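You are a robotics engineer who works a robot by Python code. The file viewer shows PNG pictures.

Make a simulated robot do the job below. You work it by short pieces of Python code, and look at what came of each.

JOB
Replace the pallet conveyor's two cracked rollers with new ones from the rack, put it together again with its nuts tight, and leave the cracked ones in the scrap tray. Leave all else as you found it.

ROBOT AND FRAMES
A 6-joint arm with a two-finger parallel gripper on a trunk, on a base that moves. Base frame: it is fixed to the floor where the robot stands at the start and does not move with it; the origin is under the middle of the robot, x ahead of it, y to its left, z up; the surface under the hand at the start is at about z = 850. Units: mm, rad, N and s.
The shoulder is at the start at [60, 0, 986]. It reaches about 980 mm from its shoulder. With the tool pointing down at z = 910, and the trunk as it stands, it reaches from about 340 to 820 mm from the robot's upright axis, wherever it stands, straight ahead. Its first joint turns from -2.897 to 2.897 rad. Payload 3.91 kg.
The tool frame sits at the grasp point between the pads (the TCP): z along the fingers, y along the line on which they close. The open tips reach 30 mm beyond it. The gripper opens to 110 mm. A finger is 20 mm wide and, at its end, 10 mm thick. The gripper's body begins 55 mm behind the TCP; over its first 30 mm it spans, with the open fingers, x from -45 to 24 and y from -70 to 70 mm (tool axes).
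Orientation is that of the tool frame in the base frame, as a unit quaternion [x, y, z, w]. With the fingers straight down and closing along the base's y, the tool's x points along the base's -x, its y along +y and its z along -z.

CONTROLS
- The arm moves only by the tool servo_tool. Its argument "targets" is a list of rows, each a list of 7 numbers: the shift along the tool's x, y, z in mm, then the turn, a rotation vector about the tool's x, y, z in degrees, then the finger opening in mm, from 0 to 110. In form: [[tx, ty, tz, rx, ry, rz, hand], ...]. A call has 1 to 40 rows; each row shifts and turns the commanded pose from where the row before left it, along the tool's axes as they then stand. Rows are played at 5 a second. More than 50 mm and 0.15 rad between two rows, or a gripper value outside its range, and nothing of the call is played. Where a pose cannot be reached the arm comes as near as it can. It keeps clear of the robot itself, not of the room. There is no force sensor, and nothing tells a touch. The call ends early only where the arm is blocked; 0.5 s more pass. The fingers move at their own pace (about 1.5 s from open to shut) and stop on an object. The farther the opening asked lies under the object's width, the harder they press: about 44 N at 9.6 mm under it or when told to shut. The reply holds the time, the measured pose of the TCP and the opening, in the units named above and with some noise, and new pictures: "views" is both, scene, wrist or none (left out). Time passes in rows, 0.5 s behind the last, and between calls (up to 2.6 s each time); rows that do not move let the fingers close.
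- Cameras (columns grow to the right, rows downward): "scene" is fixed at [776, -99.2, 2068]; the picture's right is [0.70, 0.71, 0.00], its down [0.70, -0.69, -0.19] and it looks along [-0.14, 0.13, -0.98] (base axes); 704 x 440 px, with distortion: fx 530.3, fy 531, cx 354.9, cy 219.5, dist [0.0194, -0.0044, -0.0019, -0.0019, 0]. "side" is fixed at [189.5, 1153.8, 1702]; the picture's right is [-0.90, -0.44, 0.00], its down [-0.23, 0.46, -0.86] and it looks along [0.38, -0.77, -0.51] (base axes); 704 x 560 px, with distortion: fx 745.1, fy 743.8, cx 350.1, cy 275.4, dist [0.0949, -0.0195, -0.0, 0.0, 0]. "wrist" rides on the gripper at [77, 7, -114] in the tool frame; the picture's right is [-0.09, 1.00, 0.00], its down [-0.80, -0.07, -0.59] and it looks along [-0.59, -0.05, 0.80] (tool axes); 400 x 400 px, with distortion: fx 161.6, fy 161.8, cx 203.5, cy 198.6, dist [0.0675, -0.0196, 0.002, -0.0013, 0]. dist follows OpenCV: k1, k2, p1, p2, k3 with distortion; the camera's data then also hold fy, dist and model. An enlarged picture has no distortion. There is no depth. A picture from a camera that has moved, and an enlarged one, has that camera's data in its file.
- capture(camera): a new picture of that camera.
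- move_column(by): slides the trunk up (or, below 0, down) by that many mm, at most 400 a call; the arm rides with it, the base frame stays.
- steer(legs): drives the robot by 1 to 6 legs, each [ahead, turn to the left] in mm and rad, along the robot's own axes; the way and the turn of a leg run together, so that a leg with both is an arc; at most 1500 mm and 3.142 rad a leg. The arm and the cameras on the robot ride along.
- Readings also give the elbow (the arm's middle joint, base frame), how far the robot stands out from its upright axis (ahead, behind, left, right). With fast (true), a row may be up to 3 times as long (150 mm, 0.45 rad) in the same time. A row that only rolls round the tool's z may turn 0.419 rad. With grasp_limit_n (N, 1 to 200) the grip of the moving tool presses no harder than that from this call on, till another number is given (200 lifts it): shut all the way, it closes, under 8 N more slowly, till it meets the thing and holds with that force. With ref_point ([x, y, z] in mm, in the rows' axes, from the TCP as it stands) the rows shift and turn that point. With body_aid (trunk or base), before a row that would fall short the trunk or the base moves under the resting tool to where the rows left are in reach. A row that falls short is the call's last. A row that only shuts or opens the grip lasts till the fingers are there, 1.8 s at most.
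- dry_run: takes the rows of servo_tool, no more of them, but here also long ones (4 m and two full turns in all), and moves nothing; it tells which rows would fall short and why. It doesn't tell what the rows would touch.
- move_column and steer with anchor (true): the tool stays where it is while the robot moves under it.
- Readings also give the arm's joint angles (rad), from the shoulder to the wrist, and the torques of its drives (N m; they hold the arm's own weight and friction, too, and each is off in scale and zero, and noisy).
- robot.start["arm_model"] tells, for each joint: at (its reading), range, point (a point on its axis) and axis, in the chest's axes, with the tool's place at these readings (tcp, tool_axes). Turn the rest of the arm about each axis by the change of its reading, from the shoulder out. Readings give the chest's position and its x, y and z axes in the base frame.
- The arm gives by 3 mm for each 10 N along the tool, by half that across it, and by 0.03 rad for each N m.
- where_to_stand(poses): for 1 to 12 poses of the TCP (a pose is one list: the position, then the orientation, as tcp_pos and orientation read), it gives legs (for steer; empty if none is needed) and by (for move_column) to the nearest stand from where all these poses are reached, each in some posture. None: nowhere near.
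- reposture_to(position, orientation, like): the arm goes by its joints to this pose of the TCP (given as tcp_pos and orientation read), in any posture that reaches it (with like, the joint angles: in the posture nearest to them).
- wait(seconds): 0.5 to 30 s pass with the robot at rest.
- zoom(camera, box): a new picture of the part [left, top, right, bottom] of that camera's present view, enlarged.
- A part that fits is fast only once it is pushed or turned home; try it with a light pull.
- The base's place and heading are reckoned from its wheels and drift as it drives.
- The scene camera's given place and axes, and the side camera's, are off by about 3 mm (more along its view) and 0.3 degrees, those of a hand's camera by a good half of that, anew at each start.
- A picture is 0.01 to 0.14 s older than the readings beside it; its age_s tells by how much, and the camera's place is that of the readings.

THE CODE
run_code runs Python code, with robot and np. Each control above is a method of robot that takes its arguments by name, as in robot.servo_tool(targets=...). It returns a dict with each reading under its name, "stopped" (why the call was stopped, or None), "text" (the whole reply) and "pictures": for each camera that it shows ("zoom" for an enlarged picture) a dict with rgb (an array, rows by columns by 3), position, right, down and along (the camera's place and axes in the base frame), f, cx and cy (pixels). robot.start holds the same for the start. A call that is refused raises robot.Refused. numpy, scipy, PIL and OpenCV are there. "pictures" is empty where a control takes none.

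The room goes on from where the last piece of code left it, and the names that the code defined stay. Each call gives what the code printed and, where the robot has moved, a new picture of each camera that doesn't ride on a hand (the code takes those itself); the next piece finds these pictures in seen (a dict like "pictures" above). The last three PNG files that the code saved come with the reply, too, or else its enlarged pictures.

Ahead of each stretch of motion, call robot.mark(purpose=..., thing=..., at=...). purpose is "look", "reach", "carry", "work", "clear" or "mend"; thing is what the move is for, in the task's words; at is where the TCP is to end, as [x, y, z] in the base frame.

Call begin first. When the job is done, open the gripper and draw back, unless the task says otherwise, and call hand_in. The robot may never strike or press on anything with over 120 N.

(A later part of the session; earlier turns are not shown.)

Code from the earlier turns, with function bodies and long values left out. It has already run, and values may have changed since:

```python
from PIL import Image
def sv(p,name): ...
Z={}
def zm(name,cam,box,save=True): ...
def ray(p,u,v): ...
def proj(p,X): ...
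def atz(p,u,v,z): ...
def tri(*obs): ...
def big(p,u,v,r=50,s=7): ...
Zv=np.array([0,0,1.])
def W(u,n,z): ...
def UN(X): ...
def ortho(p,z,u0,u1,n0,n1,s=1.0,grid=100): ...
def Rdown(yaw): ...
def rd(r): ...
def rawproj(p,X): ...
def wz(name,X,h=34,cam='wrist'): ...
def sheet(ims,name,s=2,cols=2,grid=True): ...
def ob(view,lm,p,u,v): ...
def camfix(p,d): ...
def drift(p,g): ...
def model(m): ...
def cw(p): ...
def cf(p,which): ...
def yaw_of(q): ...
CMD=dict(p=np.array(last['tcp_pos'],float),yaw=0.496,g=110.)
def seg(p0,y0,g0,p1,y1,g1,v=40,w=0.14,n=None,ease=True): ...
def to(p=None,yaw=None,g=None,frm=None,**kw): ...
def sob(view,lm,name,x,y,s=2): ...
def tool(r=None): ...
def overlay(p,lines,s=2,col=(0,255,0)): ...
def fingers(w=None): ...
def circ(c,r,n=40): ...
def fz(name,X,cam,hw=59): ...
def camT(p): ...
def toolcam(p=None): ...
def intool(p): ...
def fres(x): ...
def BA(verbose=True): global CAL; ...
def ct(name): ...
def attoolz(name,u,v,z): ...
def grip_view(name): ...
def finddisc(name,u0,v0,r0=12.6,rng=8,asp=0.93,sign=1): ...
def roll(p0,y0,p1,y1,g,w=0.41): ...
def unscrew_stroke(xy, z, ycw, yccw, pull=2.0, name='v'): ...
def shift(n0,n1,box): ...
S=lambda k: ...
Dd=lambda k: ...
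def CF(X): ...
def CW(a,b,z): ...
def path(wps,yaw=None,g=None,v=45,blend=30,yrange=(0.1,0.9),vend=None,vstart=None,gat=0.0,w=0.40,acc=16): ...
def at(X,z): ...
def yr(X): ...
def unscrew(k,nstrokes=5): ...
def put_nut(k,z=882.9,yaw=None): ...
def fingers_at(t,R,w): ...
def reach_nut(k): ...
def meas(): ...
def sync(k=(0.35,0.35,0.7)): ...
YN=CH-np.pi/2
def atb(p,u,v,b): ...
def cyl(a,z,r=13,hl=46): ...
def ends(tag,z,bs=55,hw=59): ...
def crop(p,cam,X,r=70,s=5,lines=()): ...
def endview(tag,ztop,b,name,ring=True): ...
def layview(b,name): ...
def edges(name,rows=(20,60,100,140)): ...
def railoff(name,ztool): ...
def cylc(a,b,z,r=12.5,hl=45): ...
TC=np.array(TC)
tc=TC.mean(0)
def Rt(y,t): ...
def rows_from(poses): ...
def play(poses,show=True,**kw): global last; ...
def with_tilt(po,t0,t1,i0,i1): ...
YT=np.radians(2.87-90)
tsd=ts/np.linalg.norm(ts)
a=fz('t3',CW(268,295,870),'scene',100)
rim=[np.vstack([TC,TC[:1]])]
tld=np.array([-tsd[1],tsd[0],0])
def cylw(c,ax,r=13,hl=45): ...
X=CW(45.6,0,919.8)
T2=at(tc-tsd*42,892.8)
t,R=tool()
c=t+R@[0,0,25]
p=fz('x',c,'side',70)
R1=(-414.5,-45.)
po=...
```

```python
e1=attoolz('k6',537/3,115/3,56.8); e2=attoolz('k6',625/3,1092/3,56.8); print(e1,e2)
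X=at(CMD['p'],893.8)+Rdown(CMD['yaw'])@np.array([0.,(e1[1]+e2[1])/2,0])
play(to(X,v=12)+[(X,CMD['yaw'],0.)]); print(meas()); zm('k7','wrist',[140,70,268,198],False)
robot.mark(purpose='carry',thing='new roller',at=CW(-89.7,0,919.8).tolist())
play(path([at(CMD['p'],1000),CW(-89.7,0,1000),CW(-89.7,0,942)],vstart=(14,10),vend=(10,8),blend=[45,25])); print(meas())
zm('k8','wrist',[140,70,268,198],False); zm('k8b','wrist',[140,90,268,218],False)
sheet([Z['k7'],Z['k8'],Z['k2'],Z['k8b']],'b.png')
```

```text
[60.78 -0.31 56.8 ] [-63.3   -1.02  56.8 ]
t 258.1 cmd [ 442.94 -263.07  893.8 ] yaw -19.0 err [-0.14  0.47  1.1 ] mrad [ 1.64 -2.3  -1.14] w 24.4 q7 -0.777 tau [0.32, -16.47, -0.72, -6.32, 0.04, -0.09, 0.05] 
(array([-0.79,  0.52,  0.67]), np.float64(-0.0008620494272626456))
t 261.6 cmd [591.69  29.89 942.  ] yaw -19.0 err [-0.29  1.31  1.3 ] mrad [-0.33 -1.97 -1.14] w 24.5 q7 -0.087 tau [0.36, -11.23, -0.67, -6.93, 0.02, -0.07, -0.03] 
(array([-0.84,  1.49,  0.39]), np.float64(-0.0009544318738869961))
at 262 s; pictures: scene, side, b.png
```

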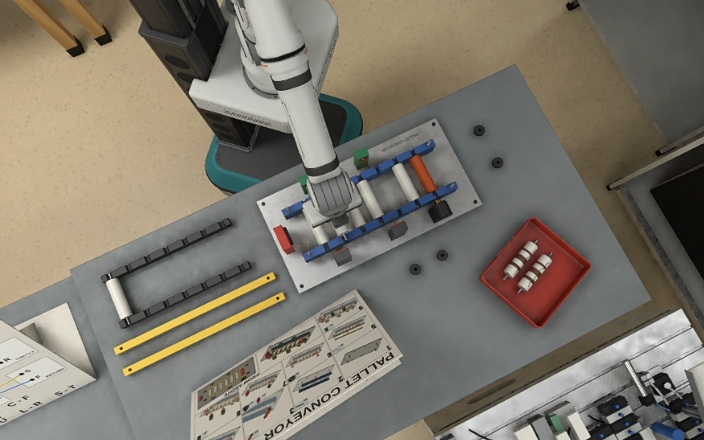

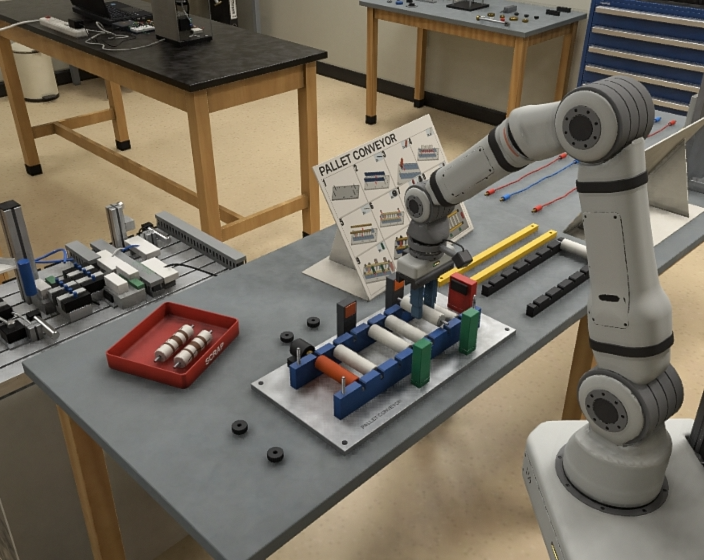

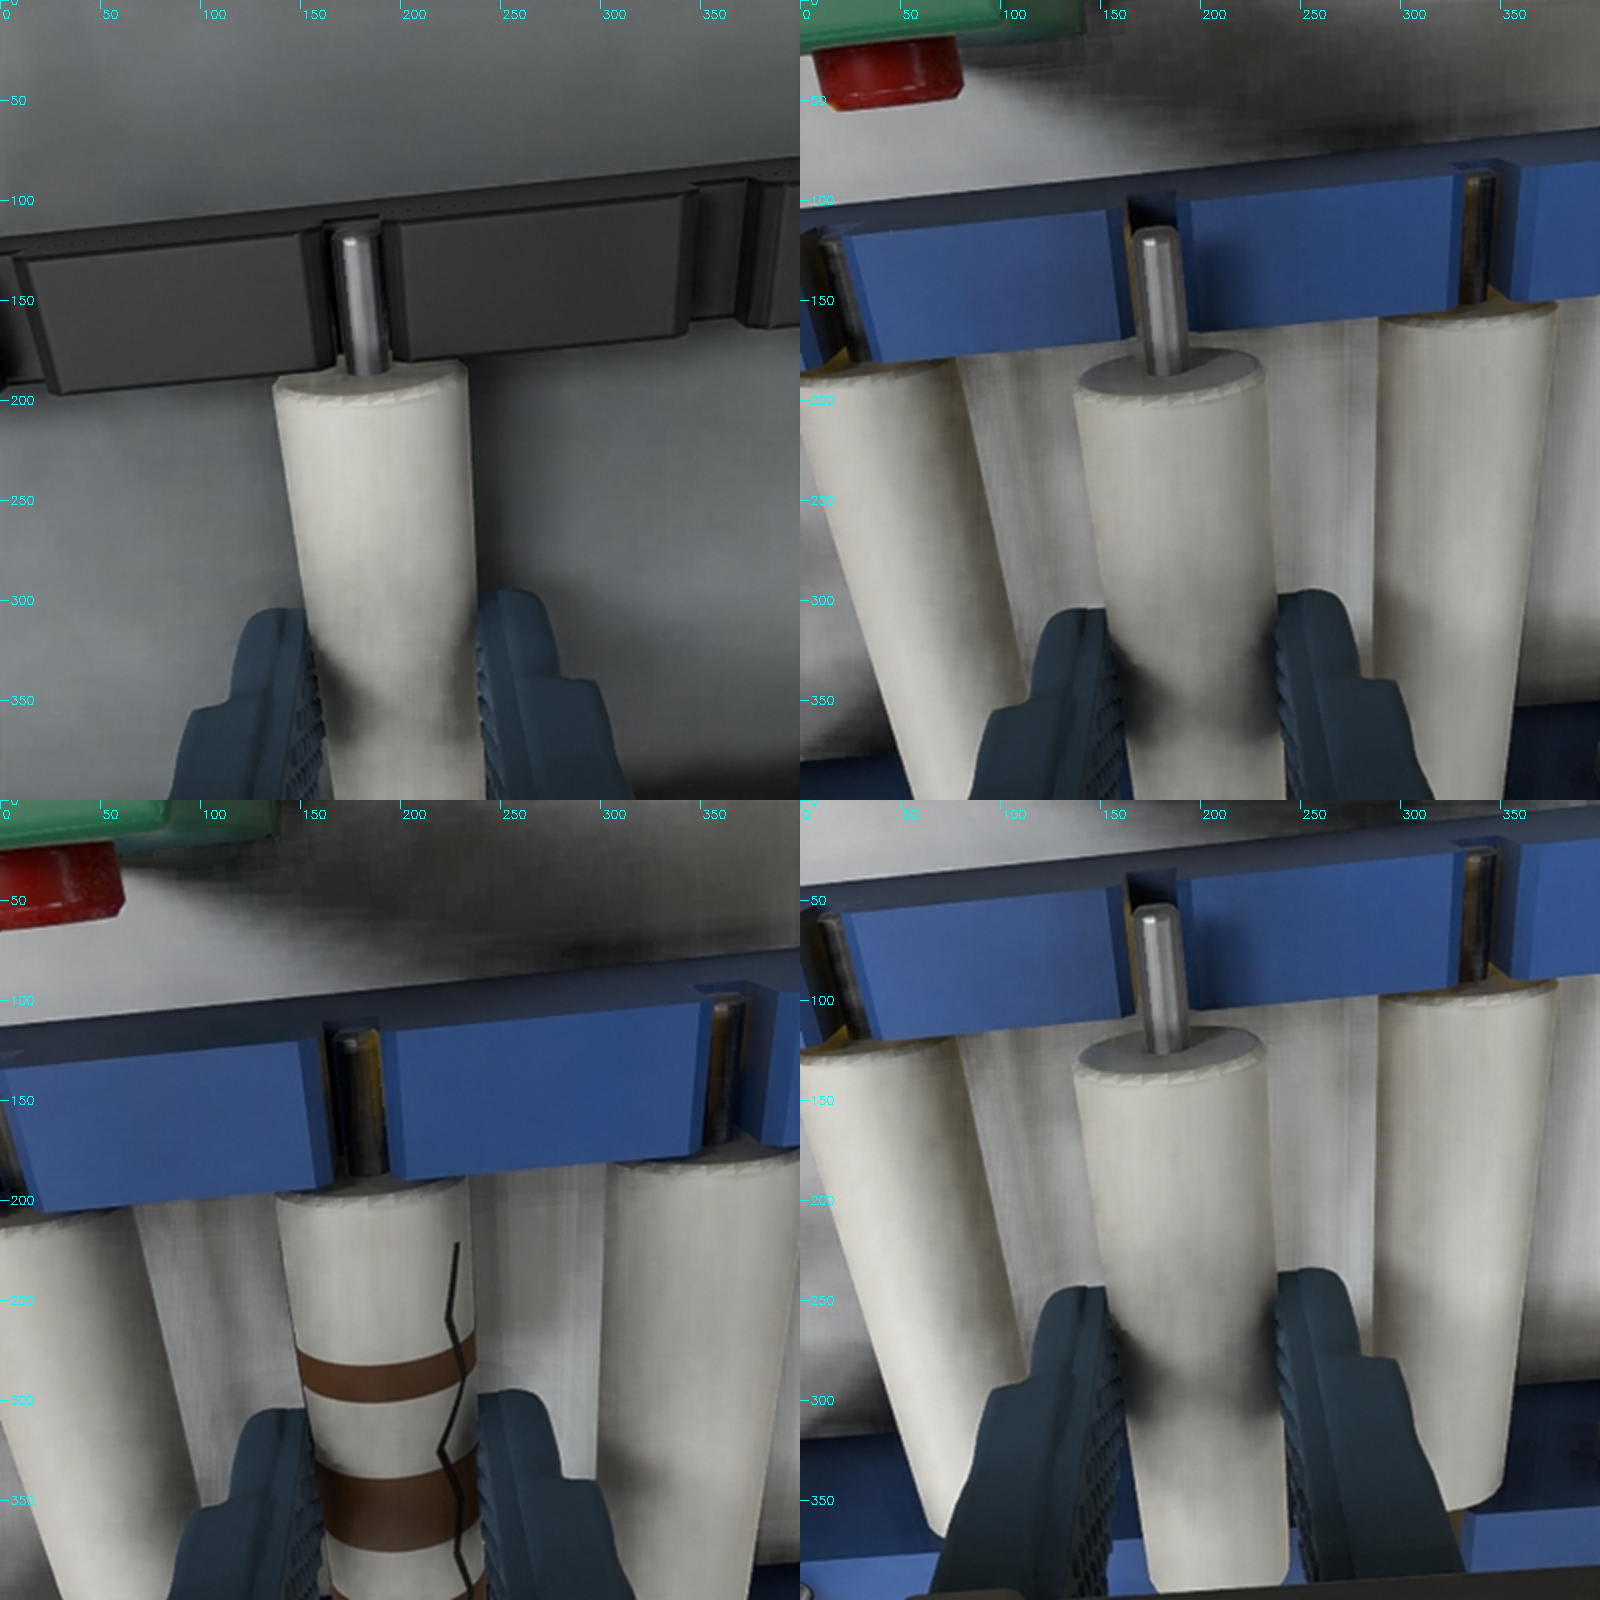

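```python
def slot(name,pts,z):
    Q=np.array([attoolz(name,(x+.5)/2-.5,(y+.5)/2-.5,z) for x,y in pts]); print(name,Q[:,:2].ravel(),Q.mean(0)); return Q.mean(0)
ref=slot('k2',[(298,240),(397,231),(315,388),(406,379)],13.1)
now=slot('k8',[(307,210),(390,202),(322,340),(403,332)],34.9)
print(now-ref, attoolz('k8',178.5,114.5,25.3), attoolz('k8',183,187,25.3))
```

```text
k2 [61.97 -5.82 61.89  5.32 46.01 -6.06 46.07  5.04] [53.98 -0.38 13.1 ]
k8 [62.46 -6.22 62.42  4.54 46.73 -6.34 46.77  4.9 ] [54.6  -0.78 34.9 ]
[ 0.61 -0.4  21.8 ] [60.89  0.43 25.3 ] [44.02 -0.23 25.3 ]
at 262 s; pictures: none, as the robot has not moved
```

```python
X=CMD['p']+Rdown(CMD['yaw'])@np.array([0.6,-0.75,0])
play(path([at(X,935),at(X,919.0)],v=7,blend=3)); print(meas())
zm('k9','wrist',[140,70,268,198],False); sheet([Z['k2'],Z['k9']],'b.png')
p=fz('x',CW(-90,-20,900),'side',59); Image.fromarray(overlay(p,[])).save('a.png')
```

```text
t 262.7 cmd [590.88  29.37 919.  ] yaw -19.0 err [-1.08  1.63  1.8 ] mrad [-0.33 -1.97 -1.14] w 24.5 q7 -0.089 tau [0.31, -11.37, -0.81, -5.71, 0.11, -0.29, -0.02] 
(array([-1.08,  2.03,  1.42]), np.float64(-0.001176721082054799))
at 263 s; pictures: scene, side, b.png, a.png
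```

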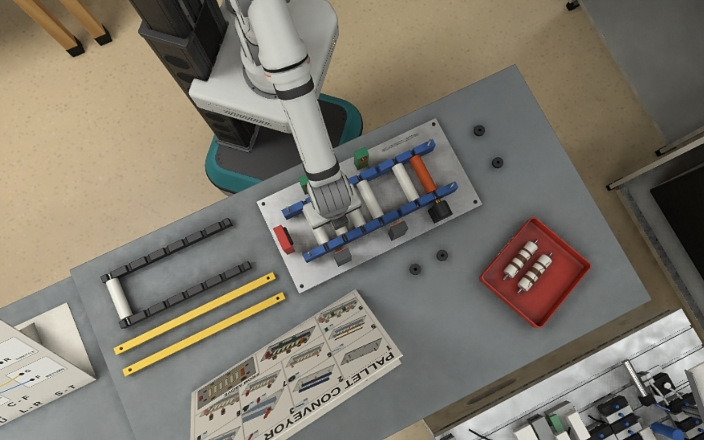

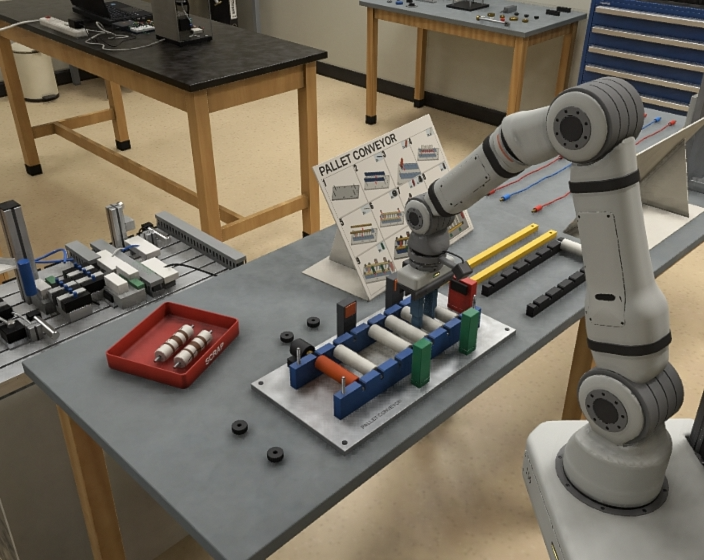

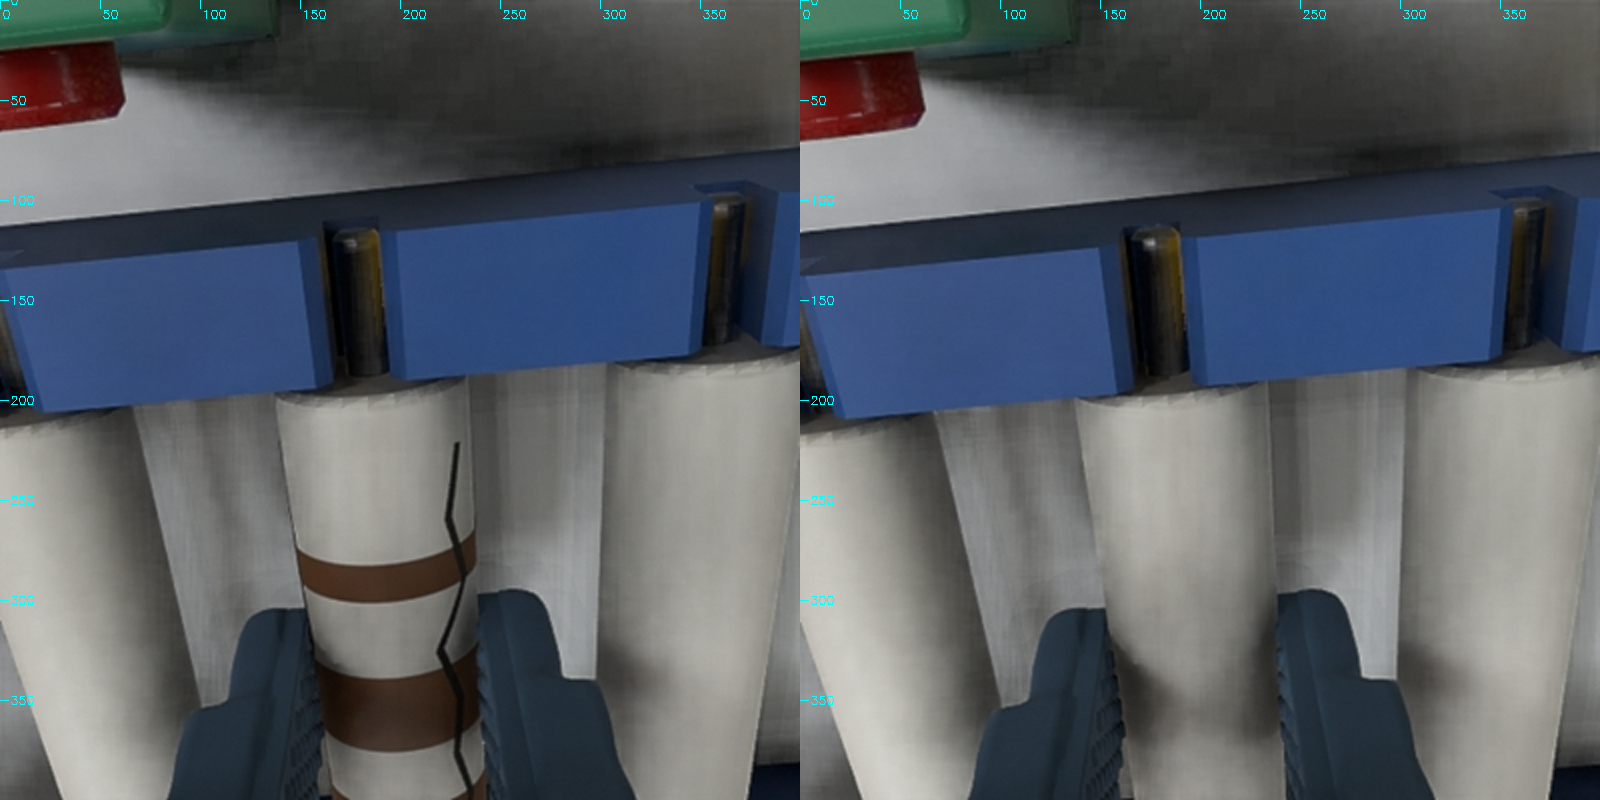

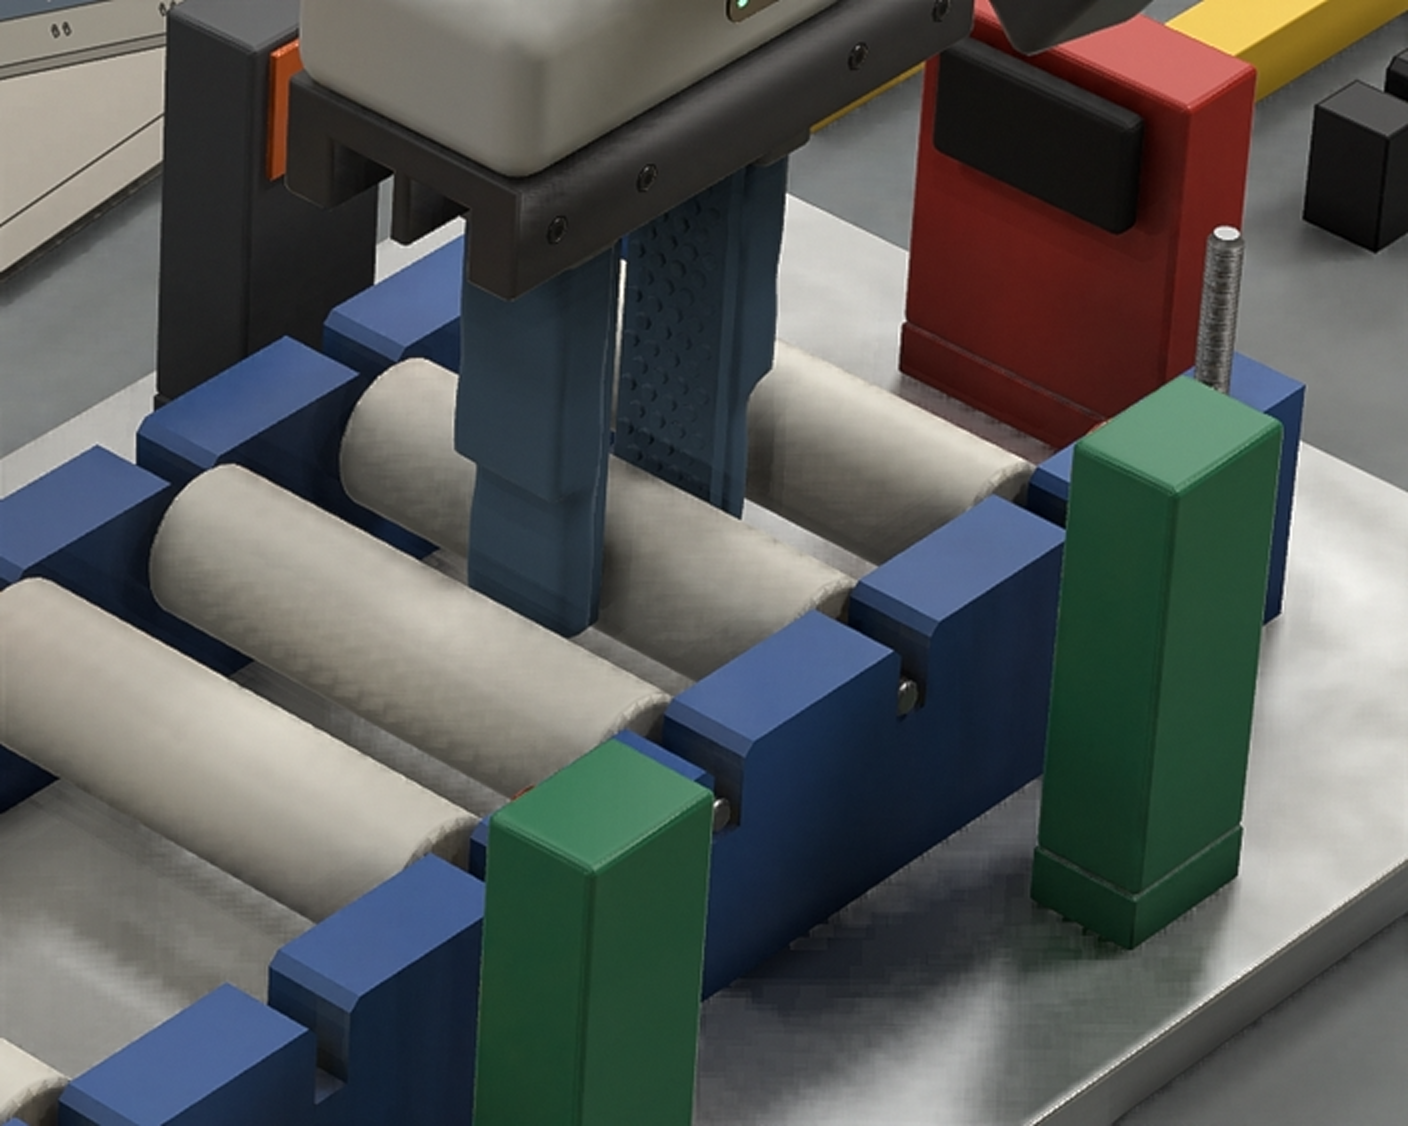

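```python
sd0=cf(zm('x','side',[540,100,704,270],False),'side'); sv(sd0,'c.png')
print('sign',CF(atz(S('sfull'),95,379,851)),CF(atz(S('sfull'),68,304,851)))
robot.mark(purpose='clear',thing='new roller',at=CMD['p'].tolist())
play([(CMD['p'].copy(),CMD['yaw'],34.)]); zm('k10','wrist',[140,70,268,198],False)
CMD['p']=CMD['p']+[-0.5,1.2,0.4]
R2=(-594.2,-45.)
robot.mark(purpose='reach',thing='new roller',at=CW(*R2,894).tolist())
po=path([at(CMD['p'],995),CW(*R2,995),CW(*R2,926)],vstart=(15,12),vend=(10,10),blend=[35,35])
print(robot.dry_run(targets=rows_from(po))['text'])
play(po); print(meas())
zm('k11','wrist',[140,90,268,218],False)
Image.fromarray(overlay(cw('k11'),cylc(*R2,869.5,13),3)).save('a.png')
```

```text
sign [-708.5    90.79  851.  ] [-704.98  -87.2   851.  ]
t 263.3 cmd [590.88  29.37 919.  ] yaw -19.0 err [-1.08  1.63  1.6 ] mrad [-0.33 -1.97 -1.14] w 34.3 q7 -0.089 tau [0.85, -11.24, -0.55, -6.31, 0.05, -0.11, 0.0] 
every row is in reach
t 267.3 cmd [ 384.51 -432.3   926.  ] yaw -19.0 err [ 2.29 -0.8  -1.3 ] mrad [-0.33 -1.97 -1.14] w 34.3 q7 -0.969 tau [0.36, -22.11, -0.76, -7.53, 0.05, -0.19, 0.06] 
(array([ 1.4 , -1.31, -0.72]), np.float64(-0.0009647858664676434))
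at 267 s; pictures: scene, side, c.png, a.png
```

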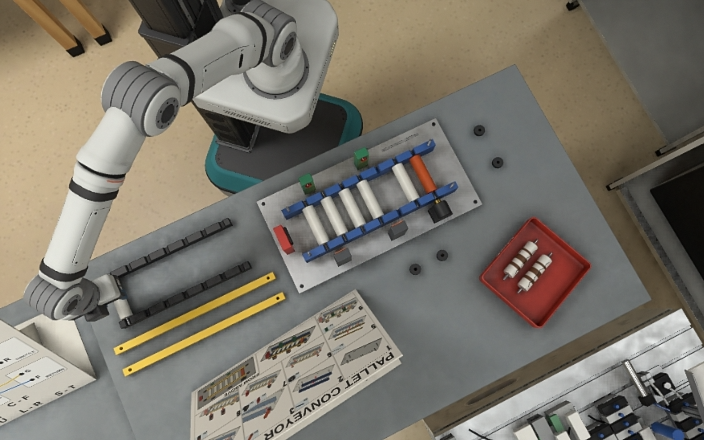

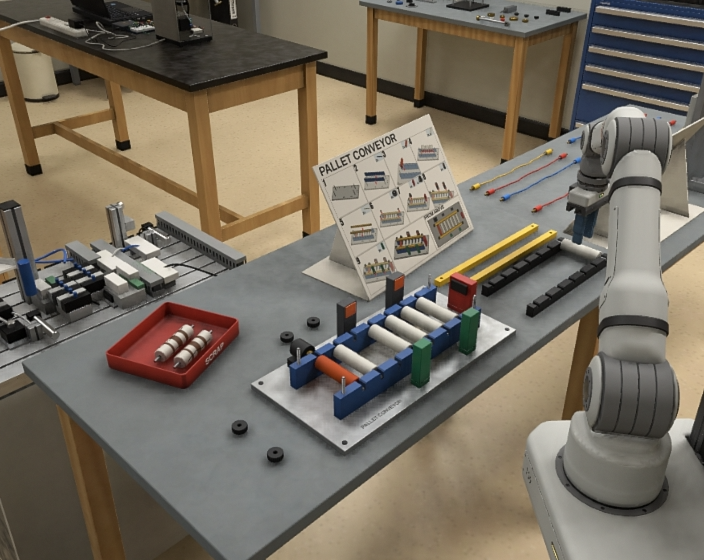

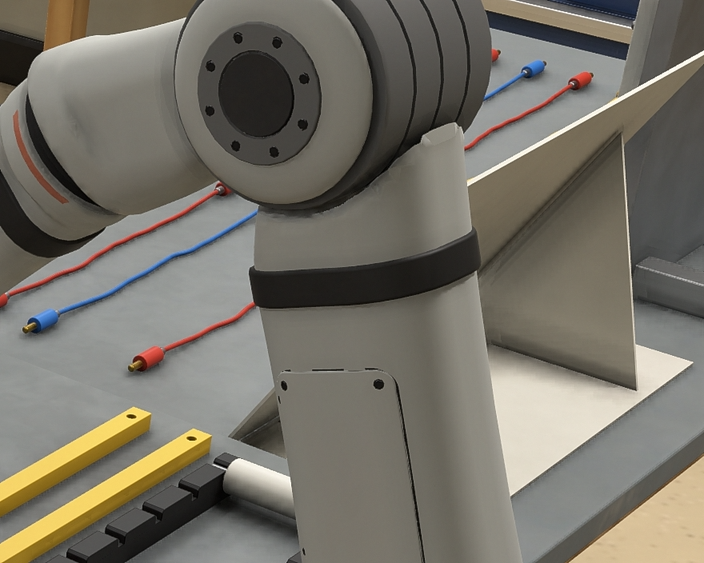

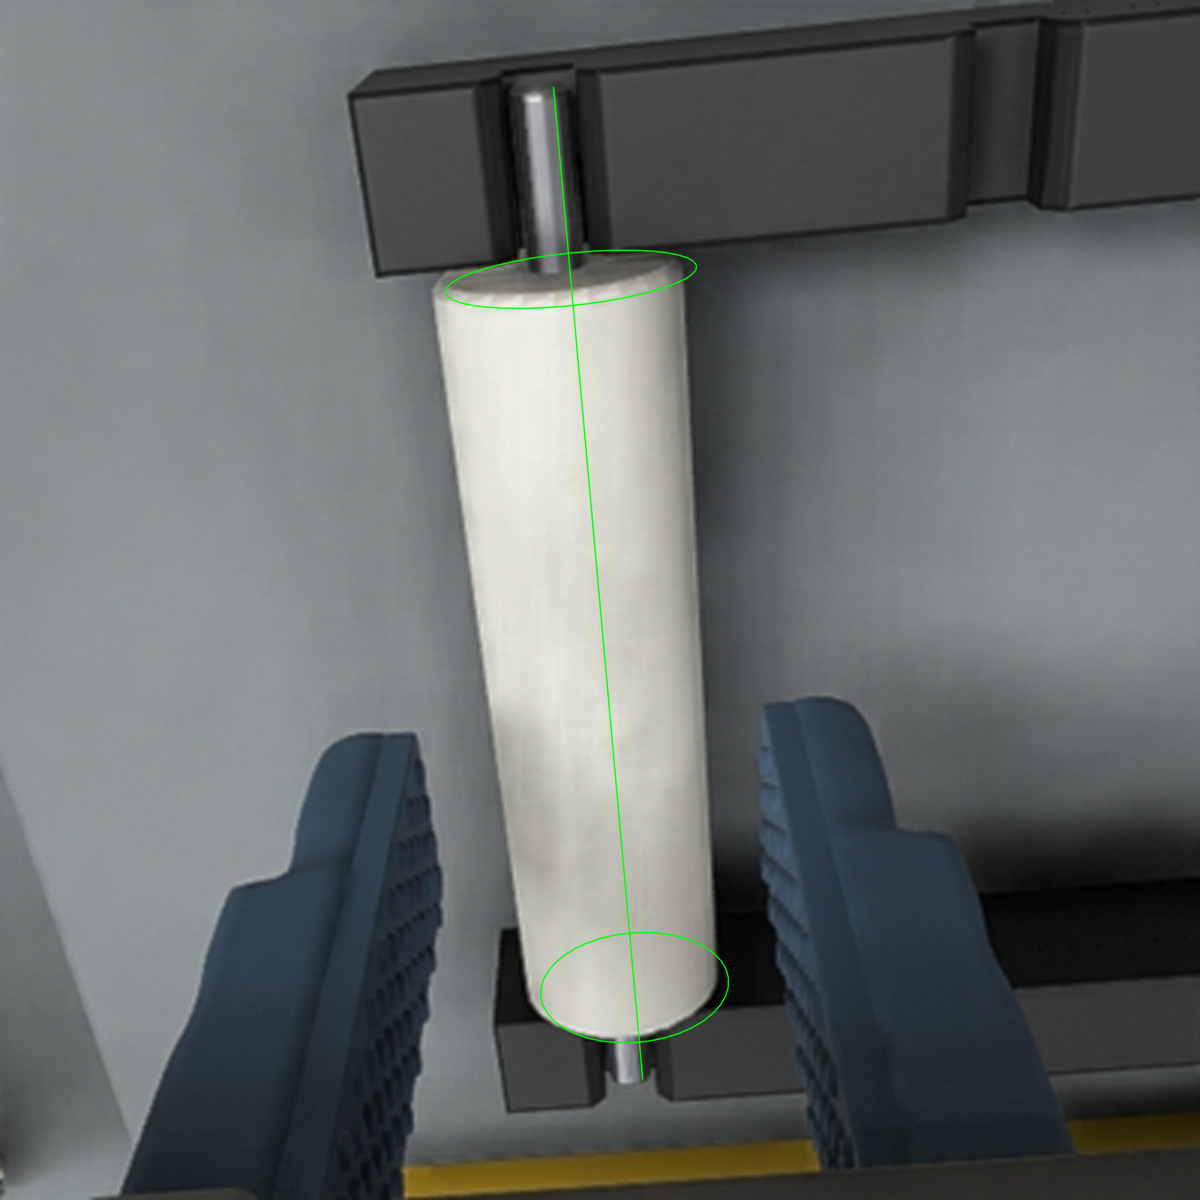

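```python
e1=attoolz('k11',540/3,82/3,55.8); e2=attoolz('k11',628/3,1080/3,55.8); print(e1,e2,(e1+e2)/2)
m=(e1+e2)/2-np.array([-1.26,0,0])
X=at(CMD['p'],894.6)+Rdown(CMD['yaw'])@np.array([m[0],m[1],0])
play(to(X,v=12)+[(X,CMD['yaw'],0.)]); print(meas()); zm('k12','wrist',[140,70,268,198],False)
robot.mark(purpose='carry',thing='new roller',at=CW(45.5,0,919.8).tolist())
play(path([at(CMD['p'],1003),CW(45.5,0,1003),CW(45.5,0,942)],vstart=(14,10),vend=(10,8),blend=[45,25])); print(meas())
zm('k13','wrist',[140,70,268,198],False)
sheet([Z['k12'],Z['k13']],'b.png')
```

```text
[63.6   0.32 55.8 ] [-60.29  -0.38  55.8 ] [ 1.66 -0.03 55.8 ]
t 269.2 cmd [ 381.75 -431.38  894.6 ] yaw -19.0 err [ 0.45 -0.12  0.5 ] mrad [ 1.64 -2.3  -1.14] w 24.4 q7 -0.974 tau [0.73, -22.12, -0.38, -7.58, 0.14, -0.14, 0.01] 
(array([ 0.15, -0.15, -0.13]), np.float64(-0.0014513513441261061))
t 274.1 cmd [635.82 157.68 942.  ] yaw -19.0 err [0.18 0.62 0.4 ] mrad [ 0.98 -6.25 -1.14] w 24.2 q7 0.23 tau [0.45, -10.52, -0.73, -6.07, 0.05, -0.07, -0.02] 
(array([0.04, 0.22, 0.65]), np.float64(-0.0009857720304151663))
at 274 s; pictures: scene, side, b.png
```

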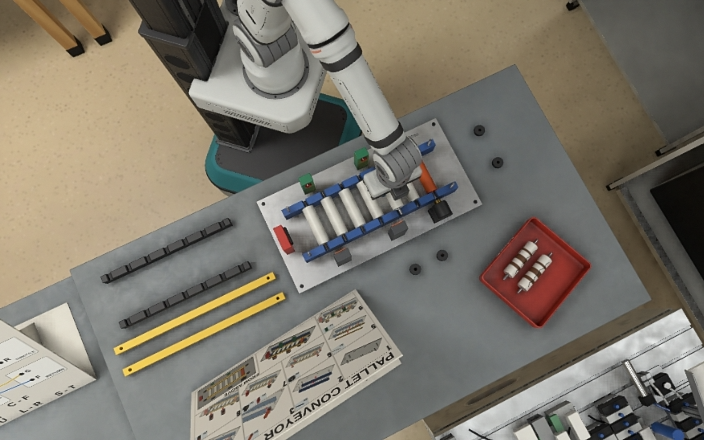

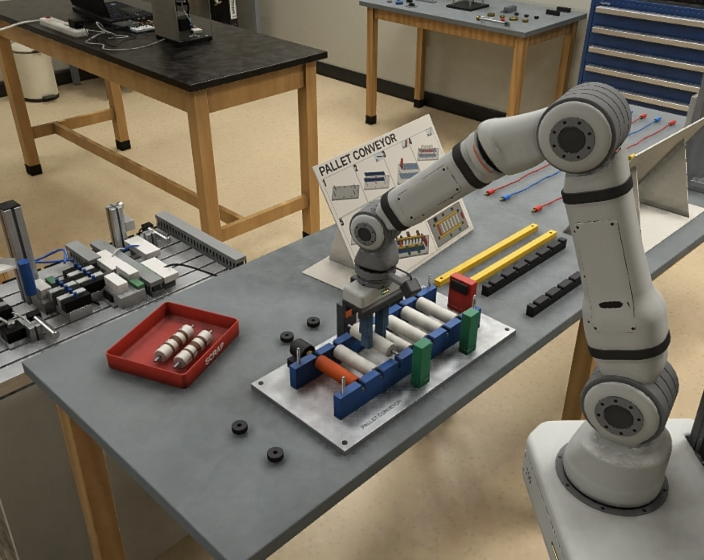

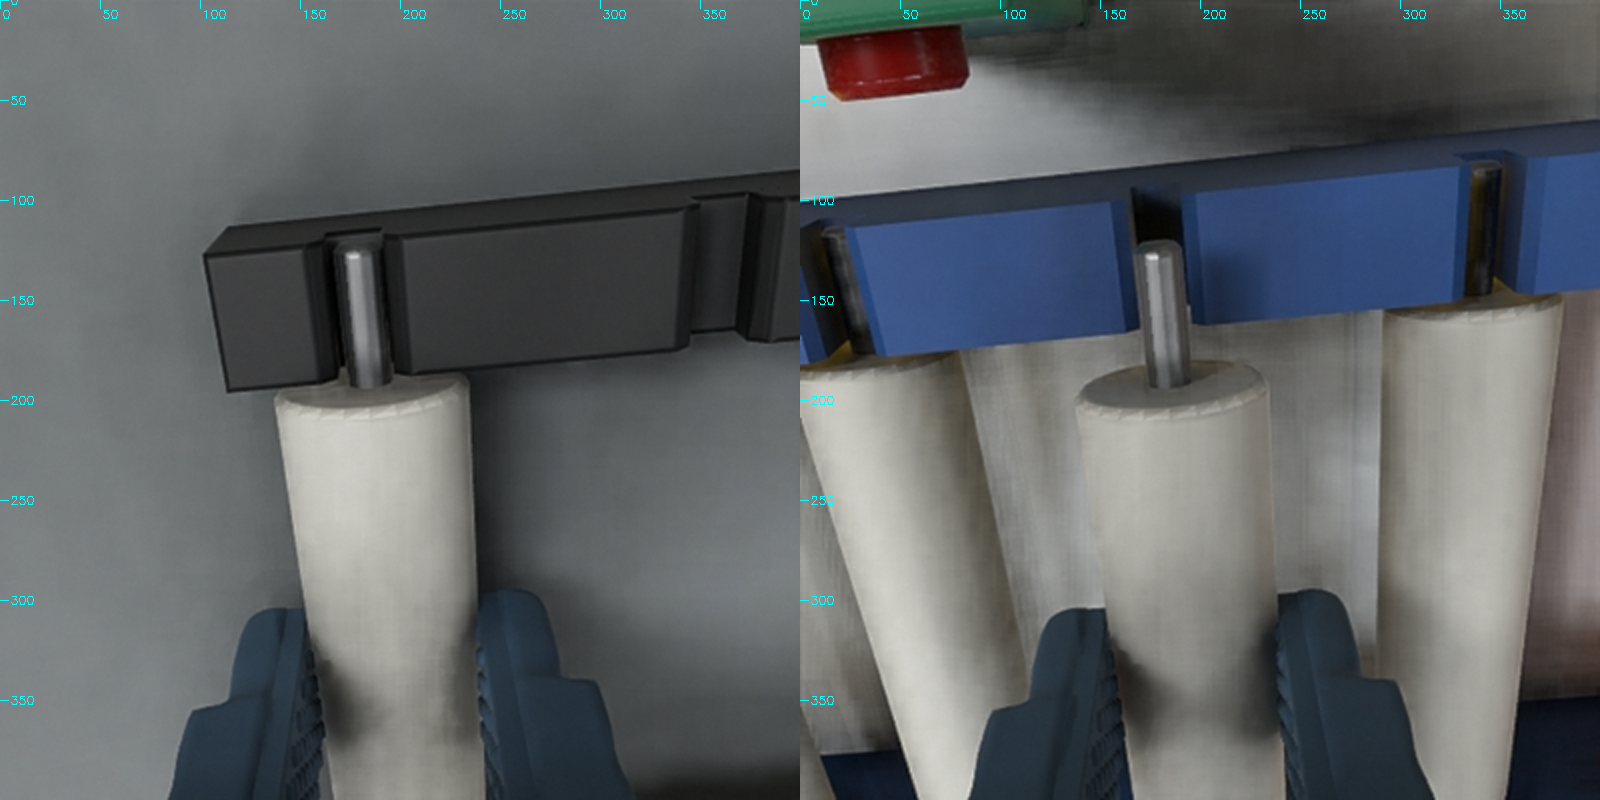

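```python
now=slot('k13',[(310,201),(394,193),(326,331),(406,324)],35.1)
ax=attoolz('k13',179.5,121,25.); ax0=attoolz('k2',178.5,114.5,25.3); print(ax,ax0)
dx=(now[0]-ref[0])-(ax[0]-ax0[0]); print(dx)
X=CMD['p']+Rdown(CMD['yaw'])@np.array([dx-0.4,now[1]-0.1,0])
play(to(at(X,938.5),n=2)); print(meas())
zm('k14','wrist',[140,70,268,198],False); sheet([Z['k13'],Z['k14']],'b.png')
```

```text
k13 [63.41 -5.71 63.35  5.14 47.79 -5.65 47.71  5.4 ] [55.57 -0.21 35.1 ]
[59.51  0.54 25.  ] [60.89  0.43 25.3 ]
2.9637341990503856
t 275.0 cmd [633.29 158.23 938.5 ] yaw -19.0 err [ 2.61 -0.53  3.4 ] mrad [ -1.34 -20.06   2.8 ] w 24.2 q7 0.229 tau [0.02, -8.06, -0.48, -2.65, 0.09, 0.91, 0.14] 
(array([ 1.47, -0.3 ,  4.  ]), np.float64(0.0028040276089433824))
at 275 s; pictures: scene, side, b.png
```

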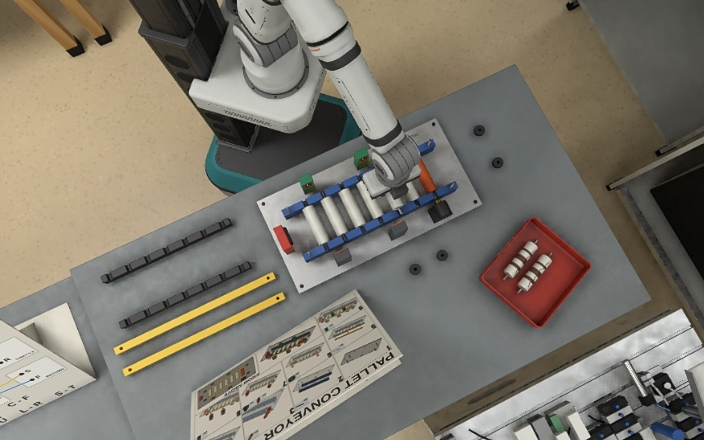

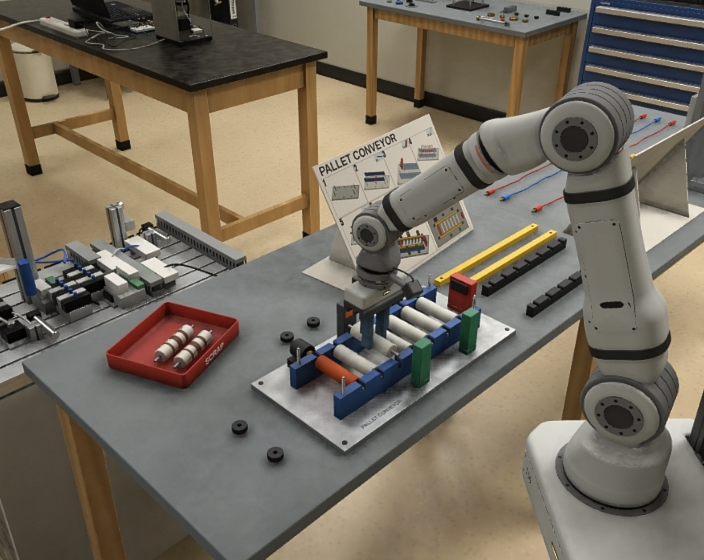

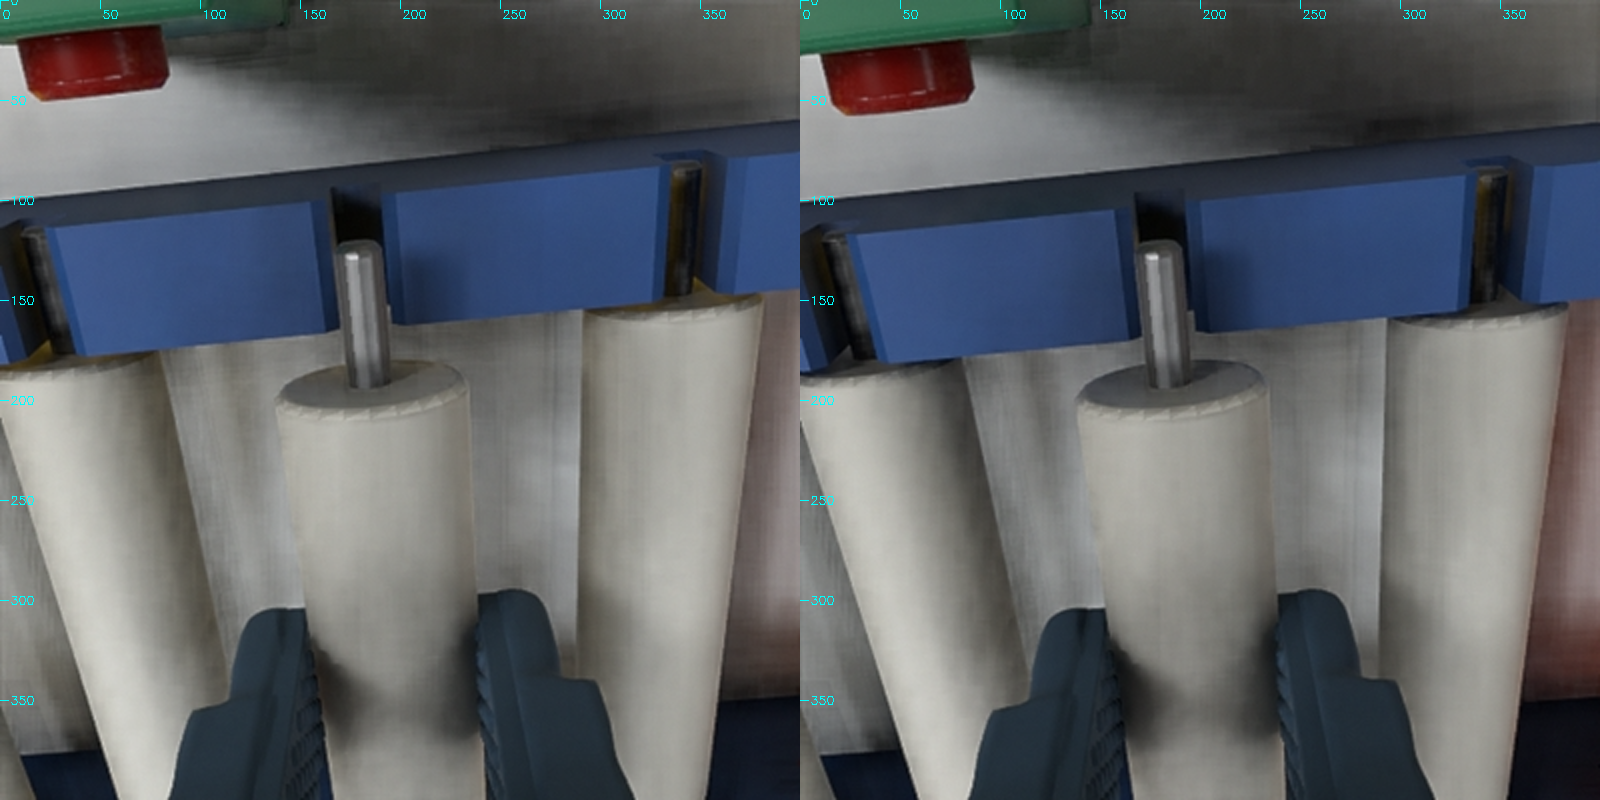

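```python
robot.mark(purpose='mend',thing='new roller',at=at(CMD['p'],947.5).tolist())
play(to(at(CMD['p'],947.5),n=2)); e,_=meas(); print(e)
zm('k15','wrist',[140,70,268,198],False); zm('k15b','wrist',[170,160,238,228],False); sheet([Z['k15'],Z['k15b']],'b.png')
Image.fromarray(np.hstack([crop(fz('x',CW(45.5,45,915),'side') and 'x','side',CW(45.5,45,915),r=100,s=4),crop(fz('y',CW(45.5,-45,915),'side') and 'y','side',CW(45.5,-45,915),r=100,s=4)])).save('a.png')
```

```text
t 275.8 cmd [633.29 158.23 947.5 ] yaw -19.0 err [-0.59  1.07  1.7 ] mrad [ 3.61 -2.63 -1.14] w 24.2 q7 0.23 tau [0.48, -11.47, -0.77, -6.52, 0.02, -0.13, -0.03] 
[-1.21  0.58  1.46]
at 276 s; pictures: scene, side, b.png, a.png
```

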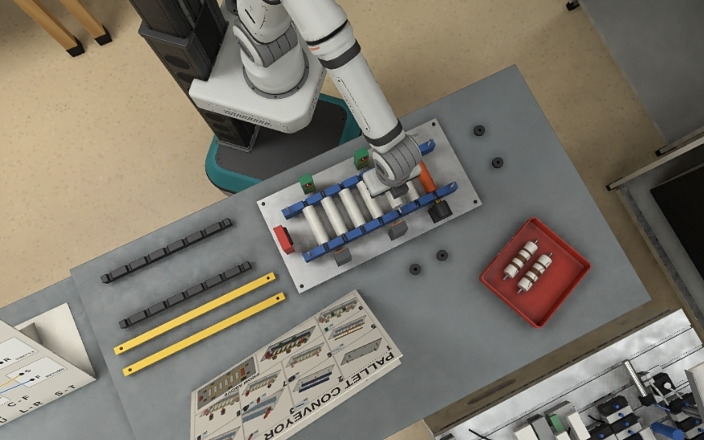

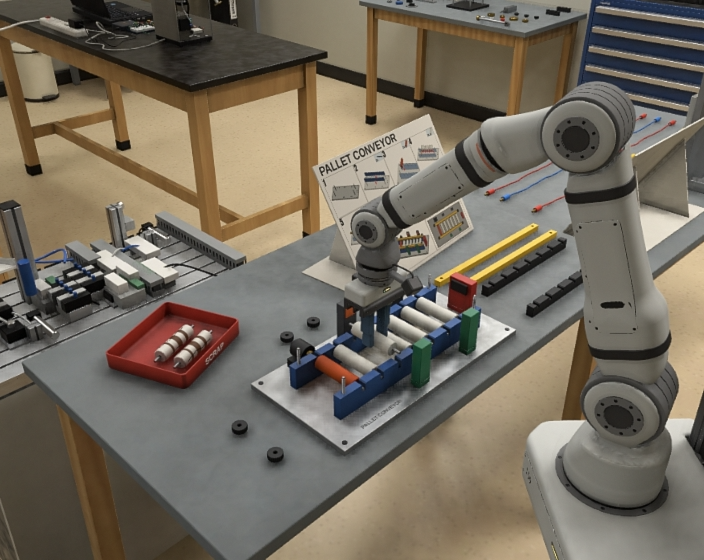

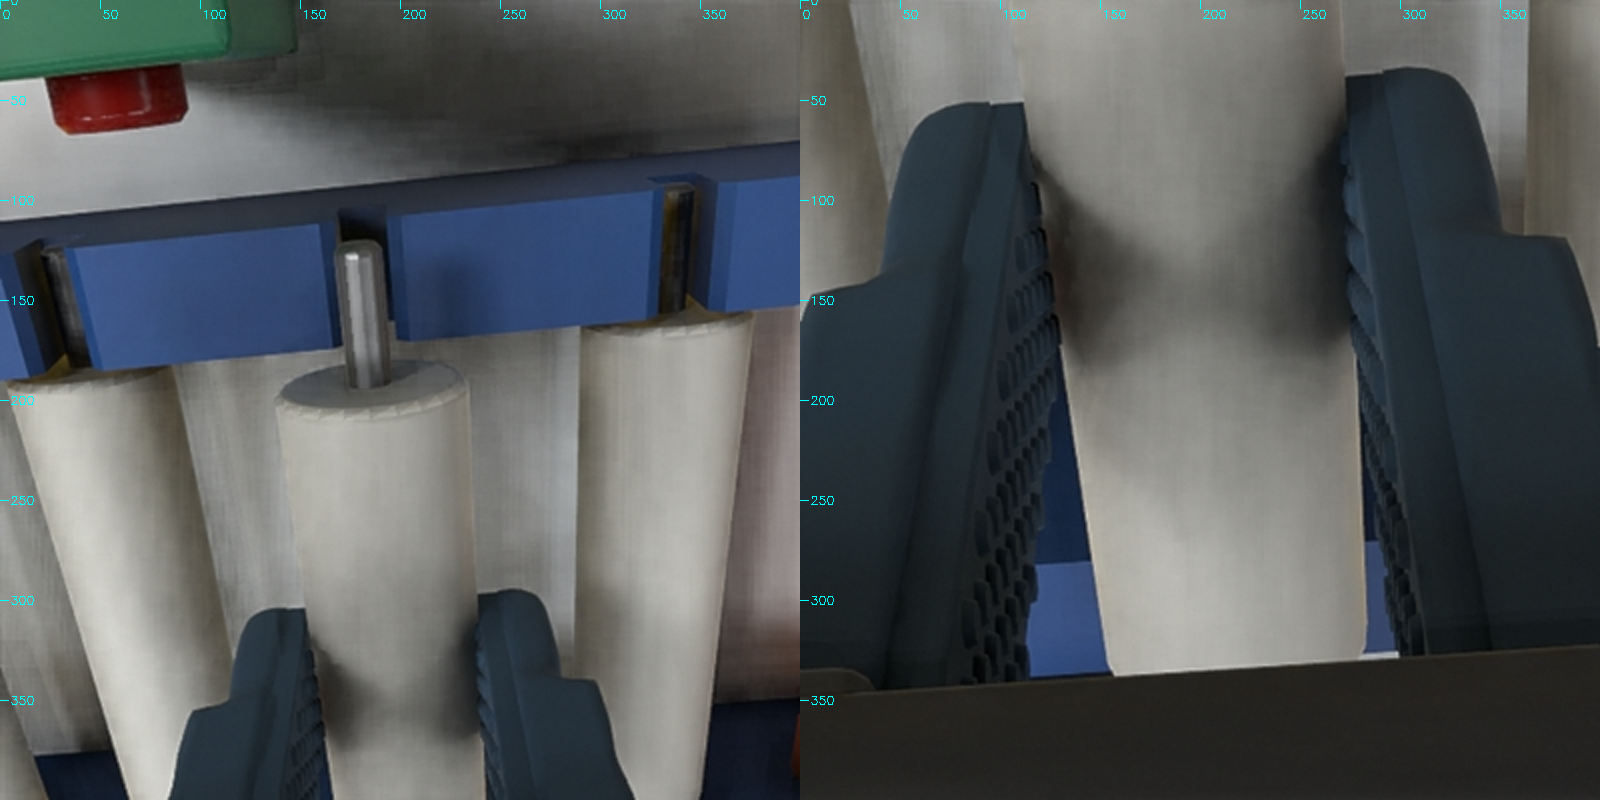

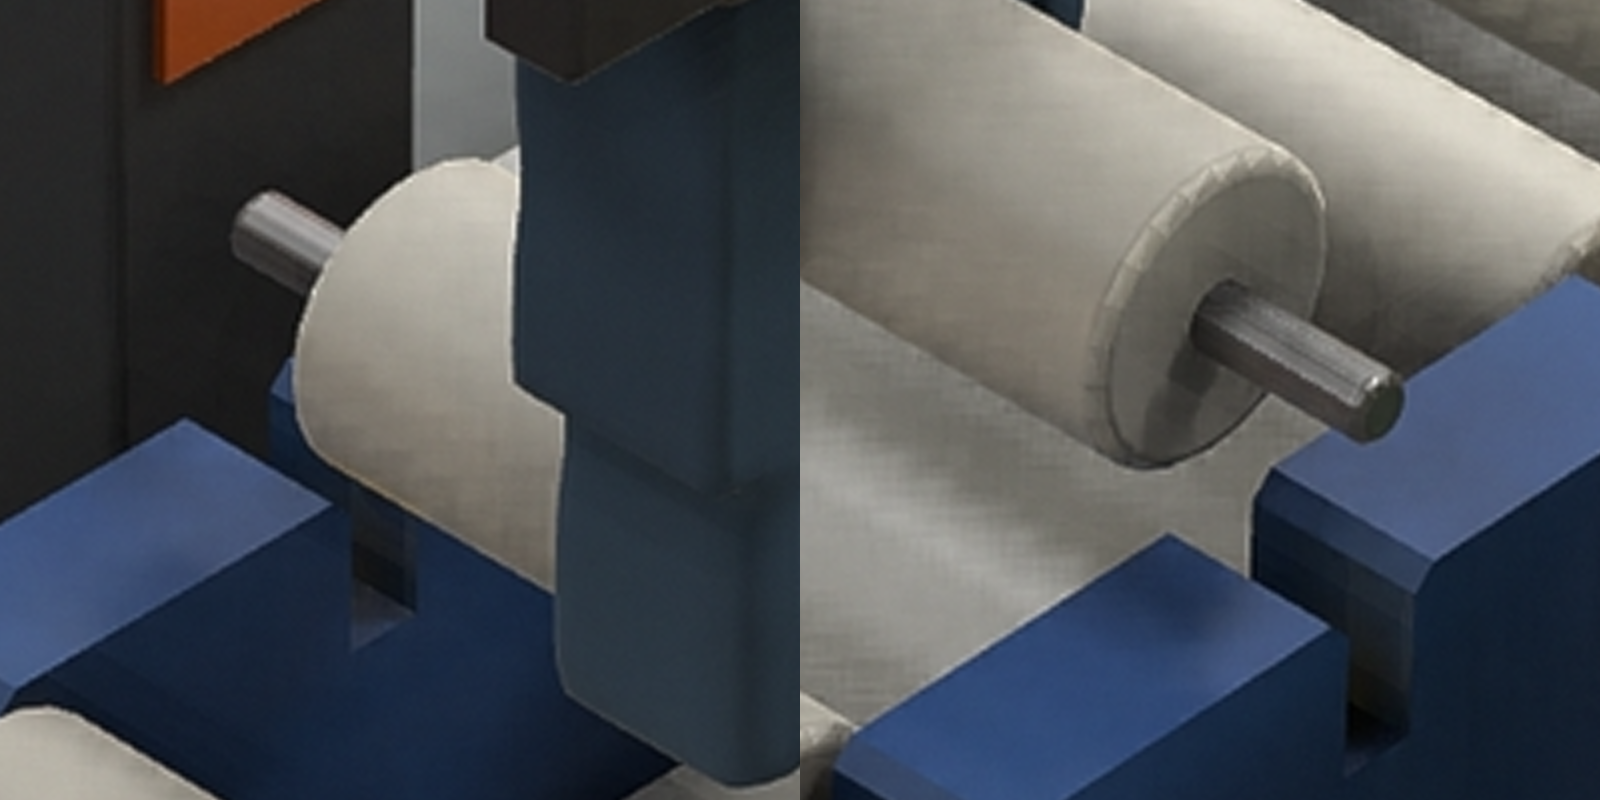

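```python
now=slot('k15',[(319,224),(400,216),(333,349),(411,341)],41.4)
dx=(now[0]-ref[0])-(ax[0]-ax0[0]); print(dx,now[1])
robot.mark(purpose='carry',thing='new roller',at=CW(45.5,0,919.8).tolist())
X=CMD['p']+Rdown(CMD['yaw'])@np.array([np.clip(dx,-1.5,1.5),now[1]-0.1,0])
play(path([at(X,946),at(X,936)],v=5,blend=1)); e,_=meas(); print(e)
if e[2]<3:
    play(to(at(X,918.3),v=8)); print(meas())
zm('k16','wrist',[140,70,268,198],False); sheet([Z['k5'],Z['k16']],'b.png')
p=fz('x',CW(45,-20,900),'side',59); Image.fromarray(overlay(p,[])).save('a.png')
```

```text
k15 [59.98 -5.37 59.97  5.65 44.01 -5.45 44.1   5.89] [52.01  0.18 41.4 ]
-0.5883078483674353 0.1796046145908894
t 276.6 cmd [633.88 158.11 936.  ] yaw -19.0 err [ 0.92 -0.41 -0.6 ] mrad [ 3.61 -2.63 -1.14] w 24.2 q7 0.229 tau [0.33, -12.1, -0.74, -6.57, 0.04, -0.19, 0.03] 
[ 0.44 -0.01  0.06]
t 277.6 cmd [633.88 158.11 918.3 ] yaw -19.0 err [-0.48 -0.01  2.  ] mrad [ 3.61 -2.63 -1.14] w 24.2 q7 0.229 tau [-0.08, -10.84, -0.88, -5.89, 0.0, -0.08, 0.02] 
(array([0.12, 0.03, 1.77]), np.float64(-7.820922319079493e-05))
at 278 s; pictures: scene, side, b.png, a.png
```

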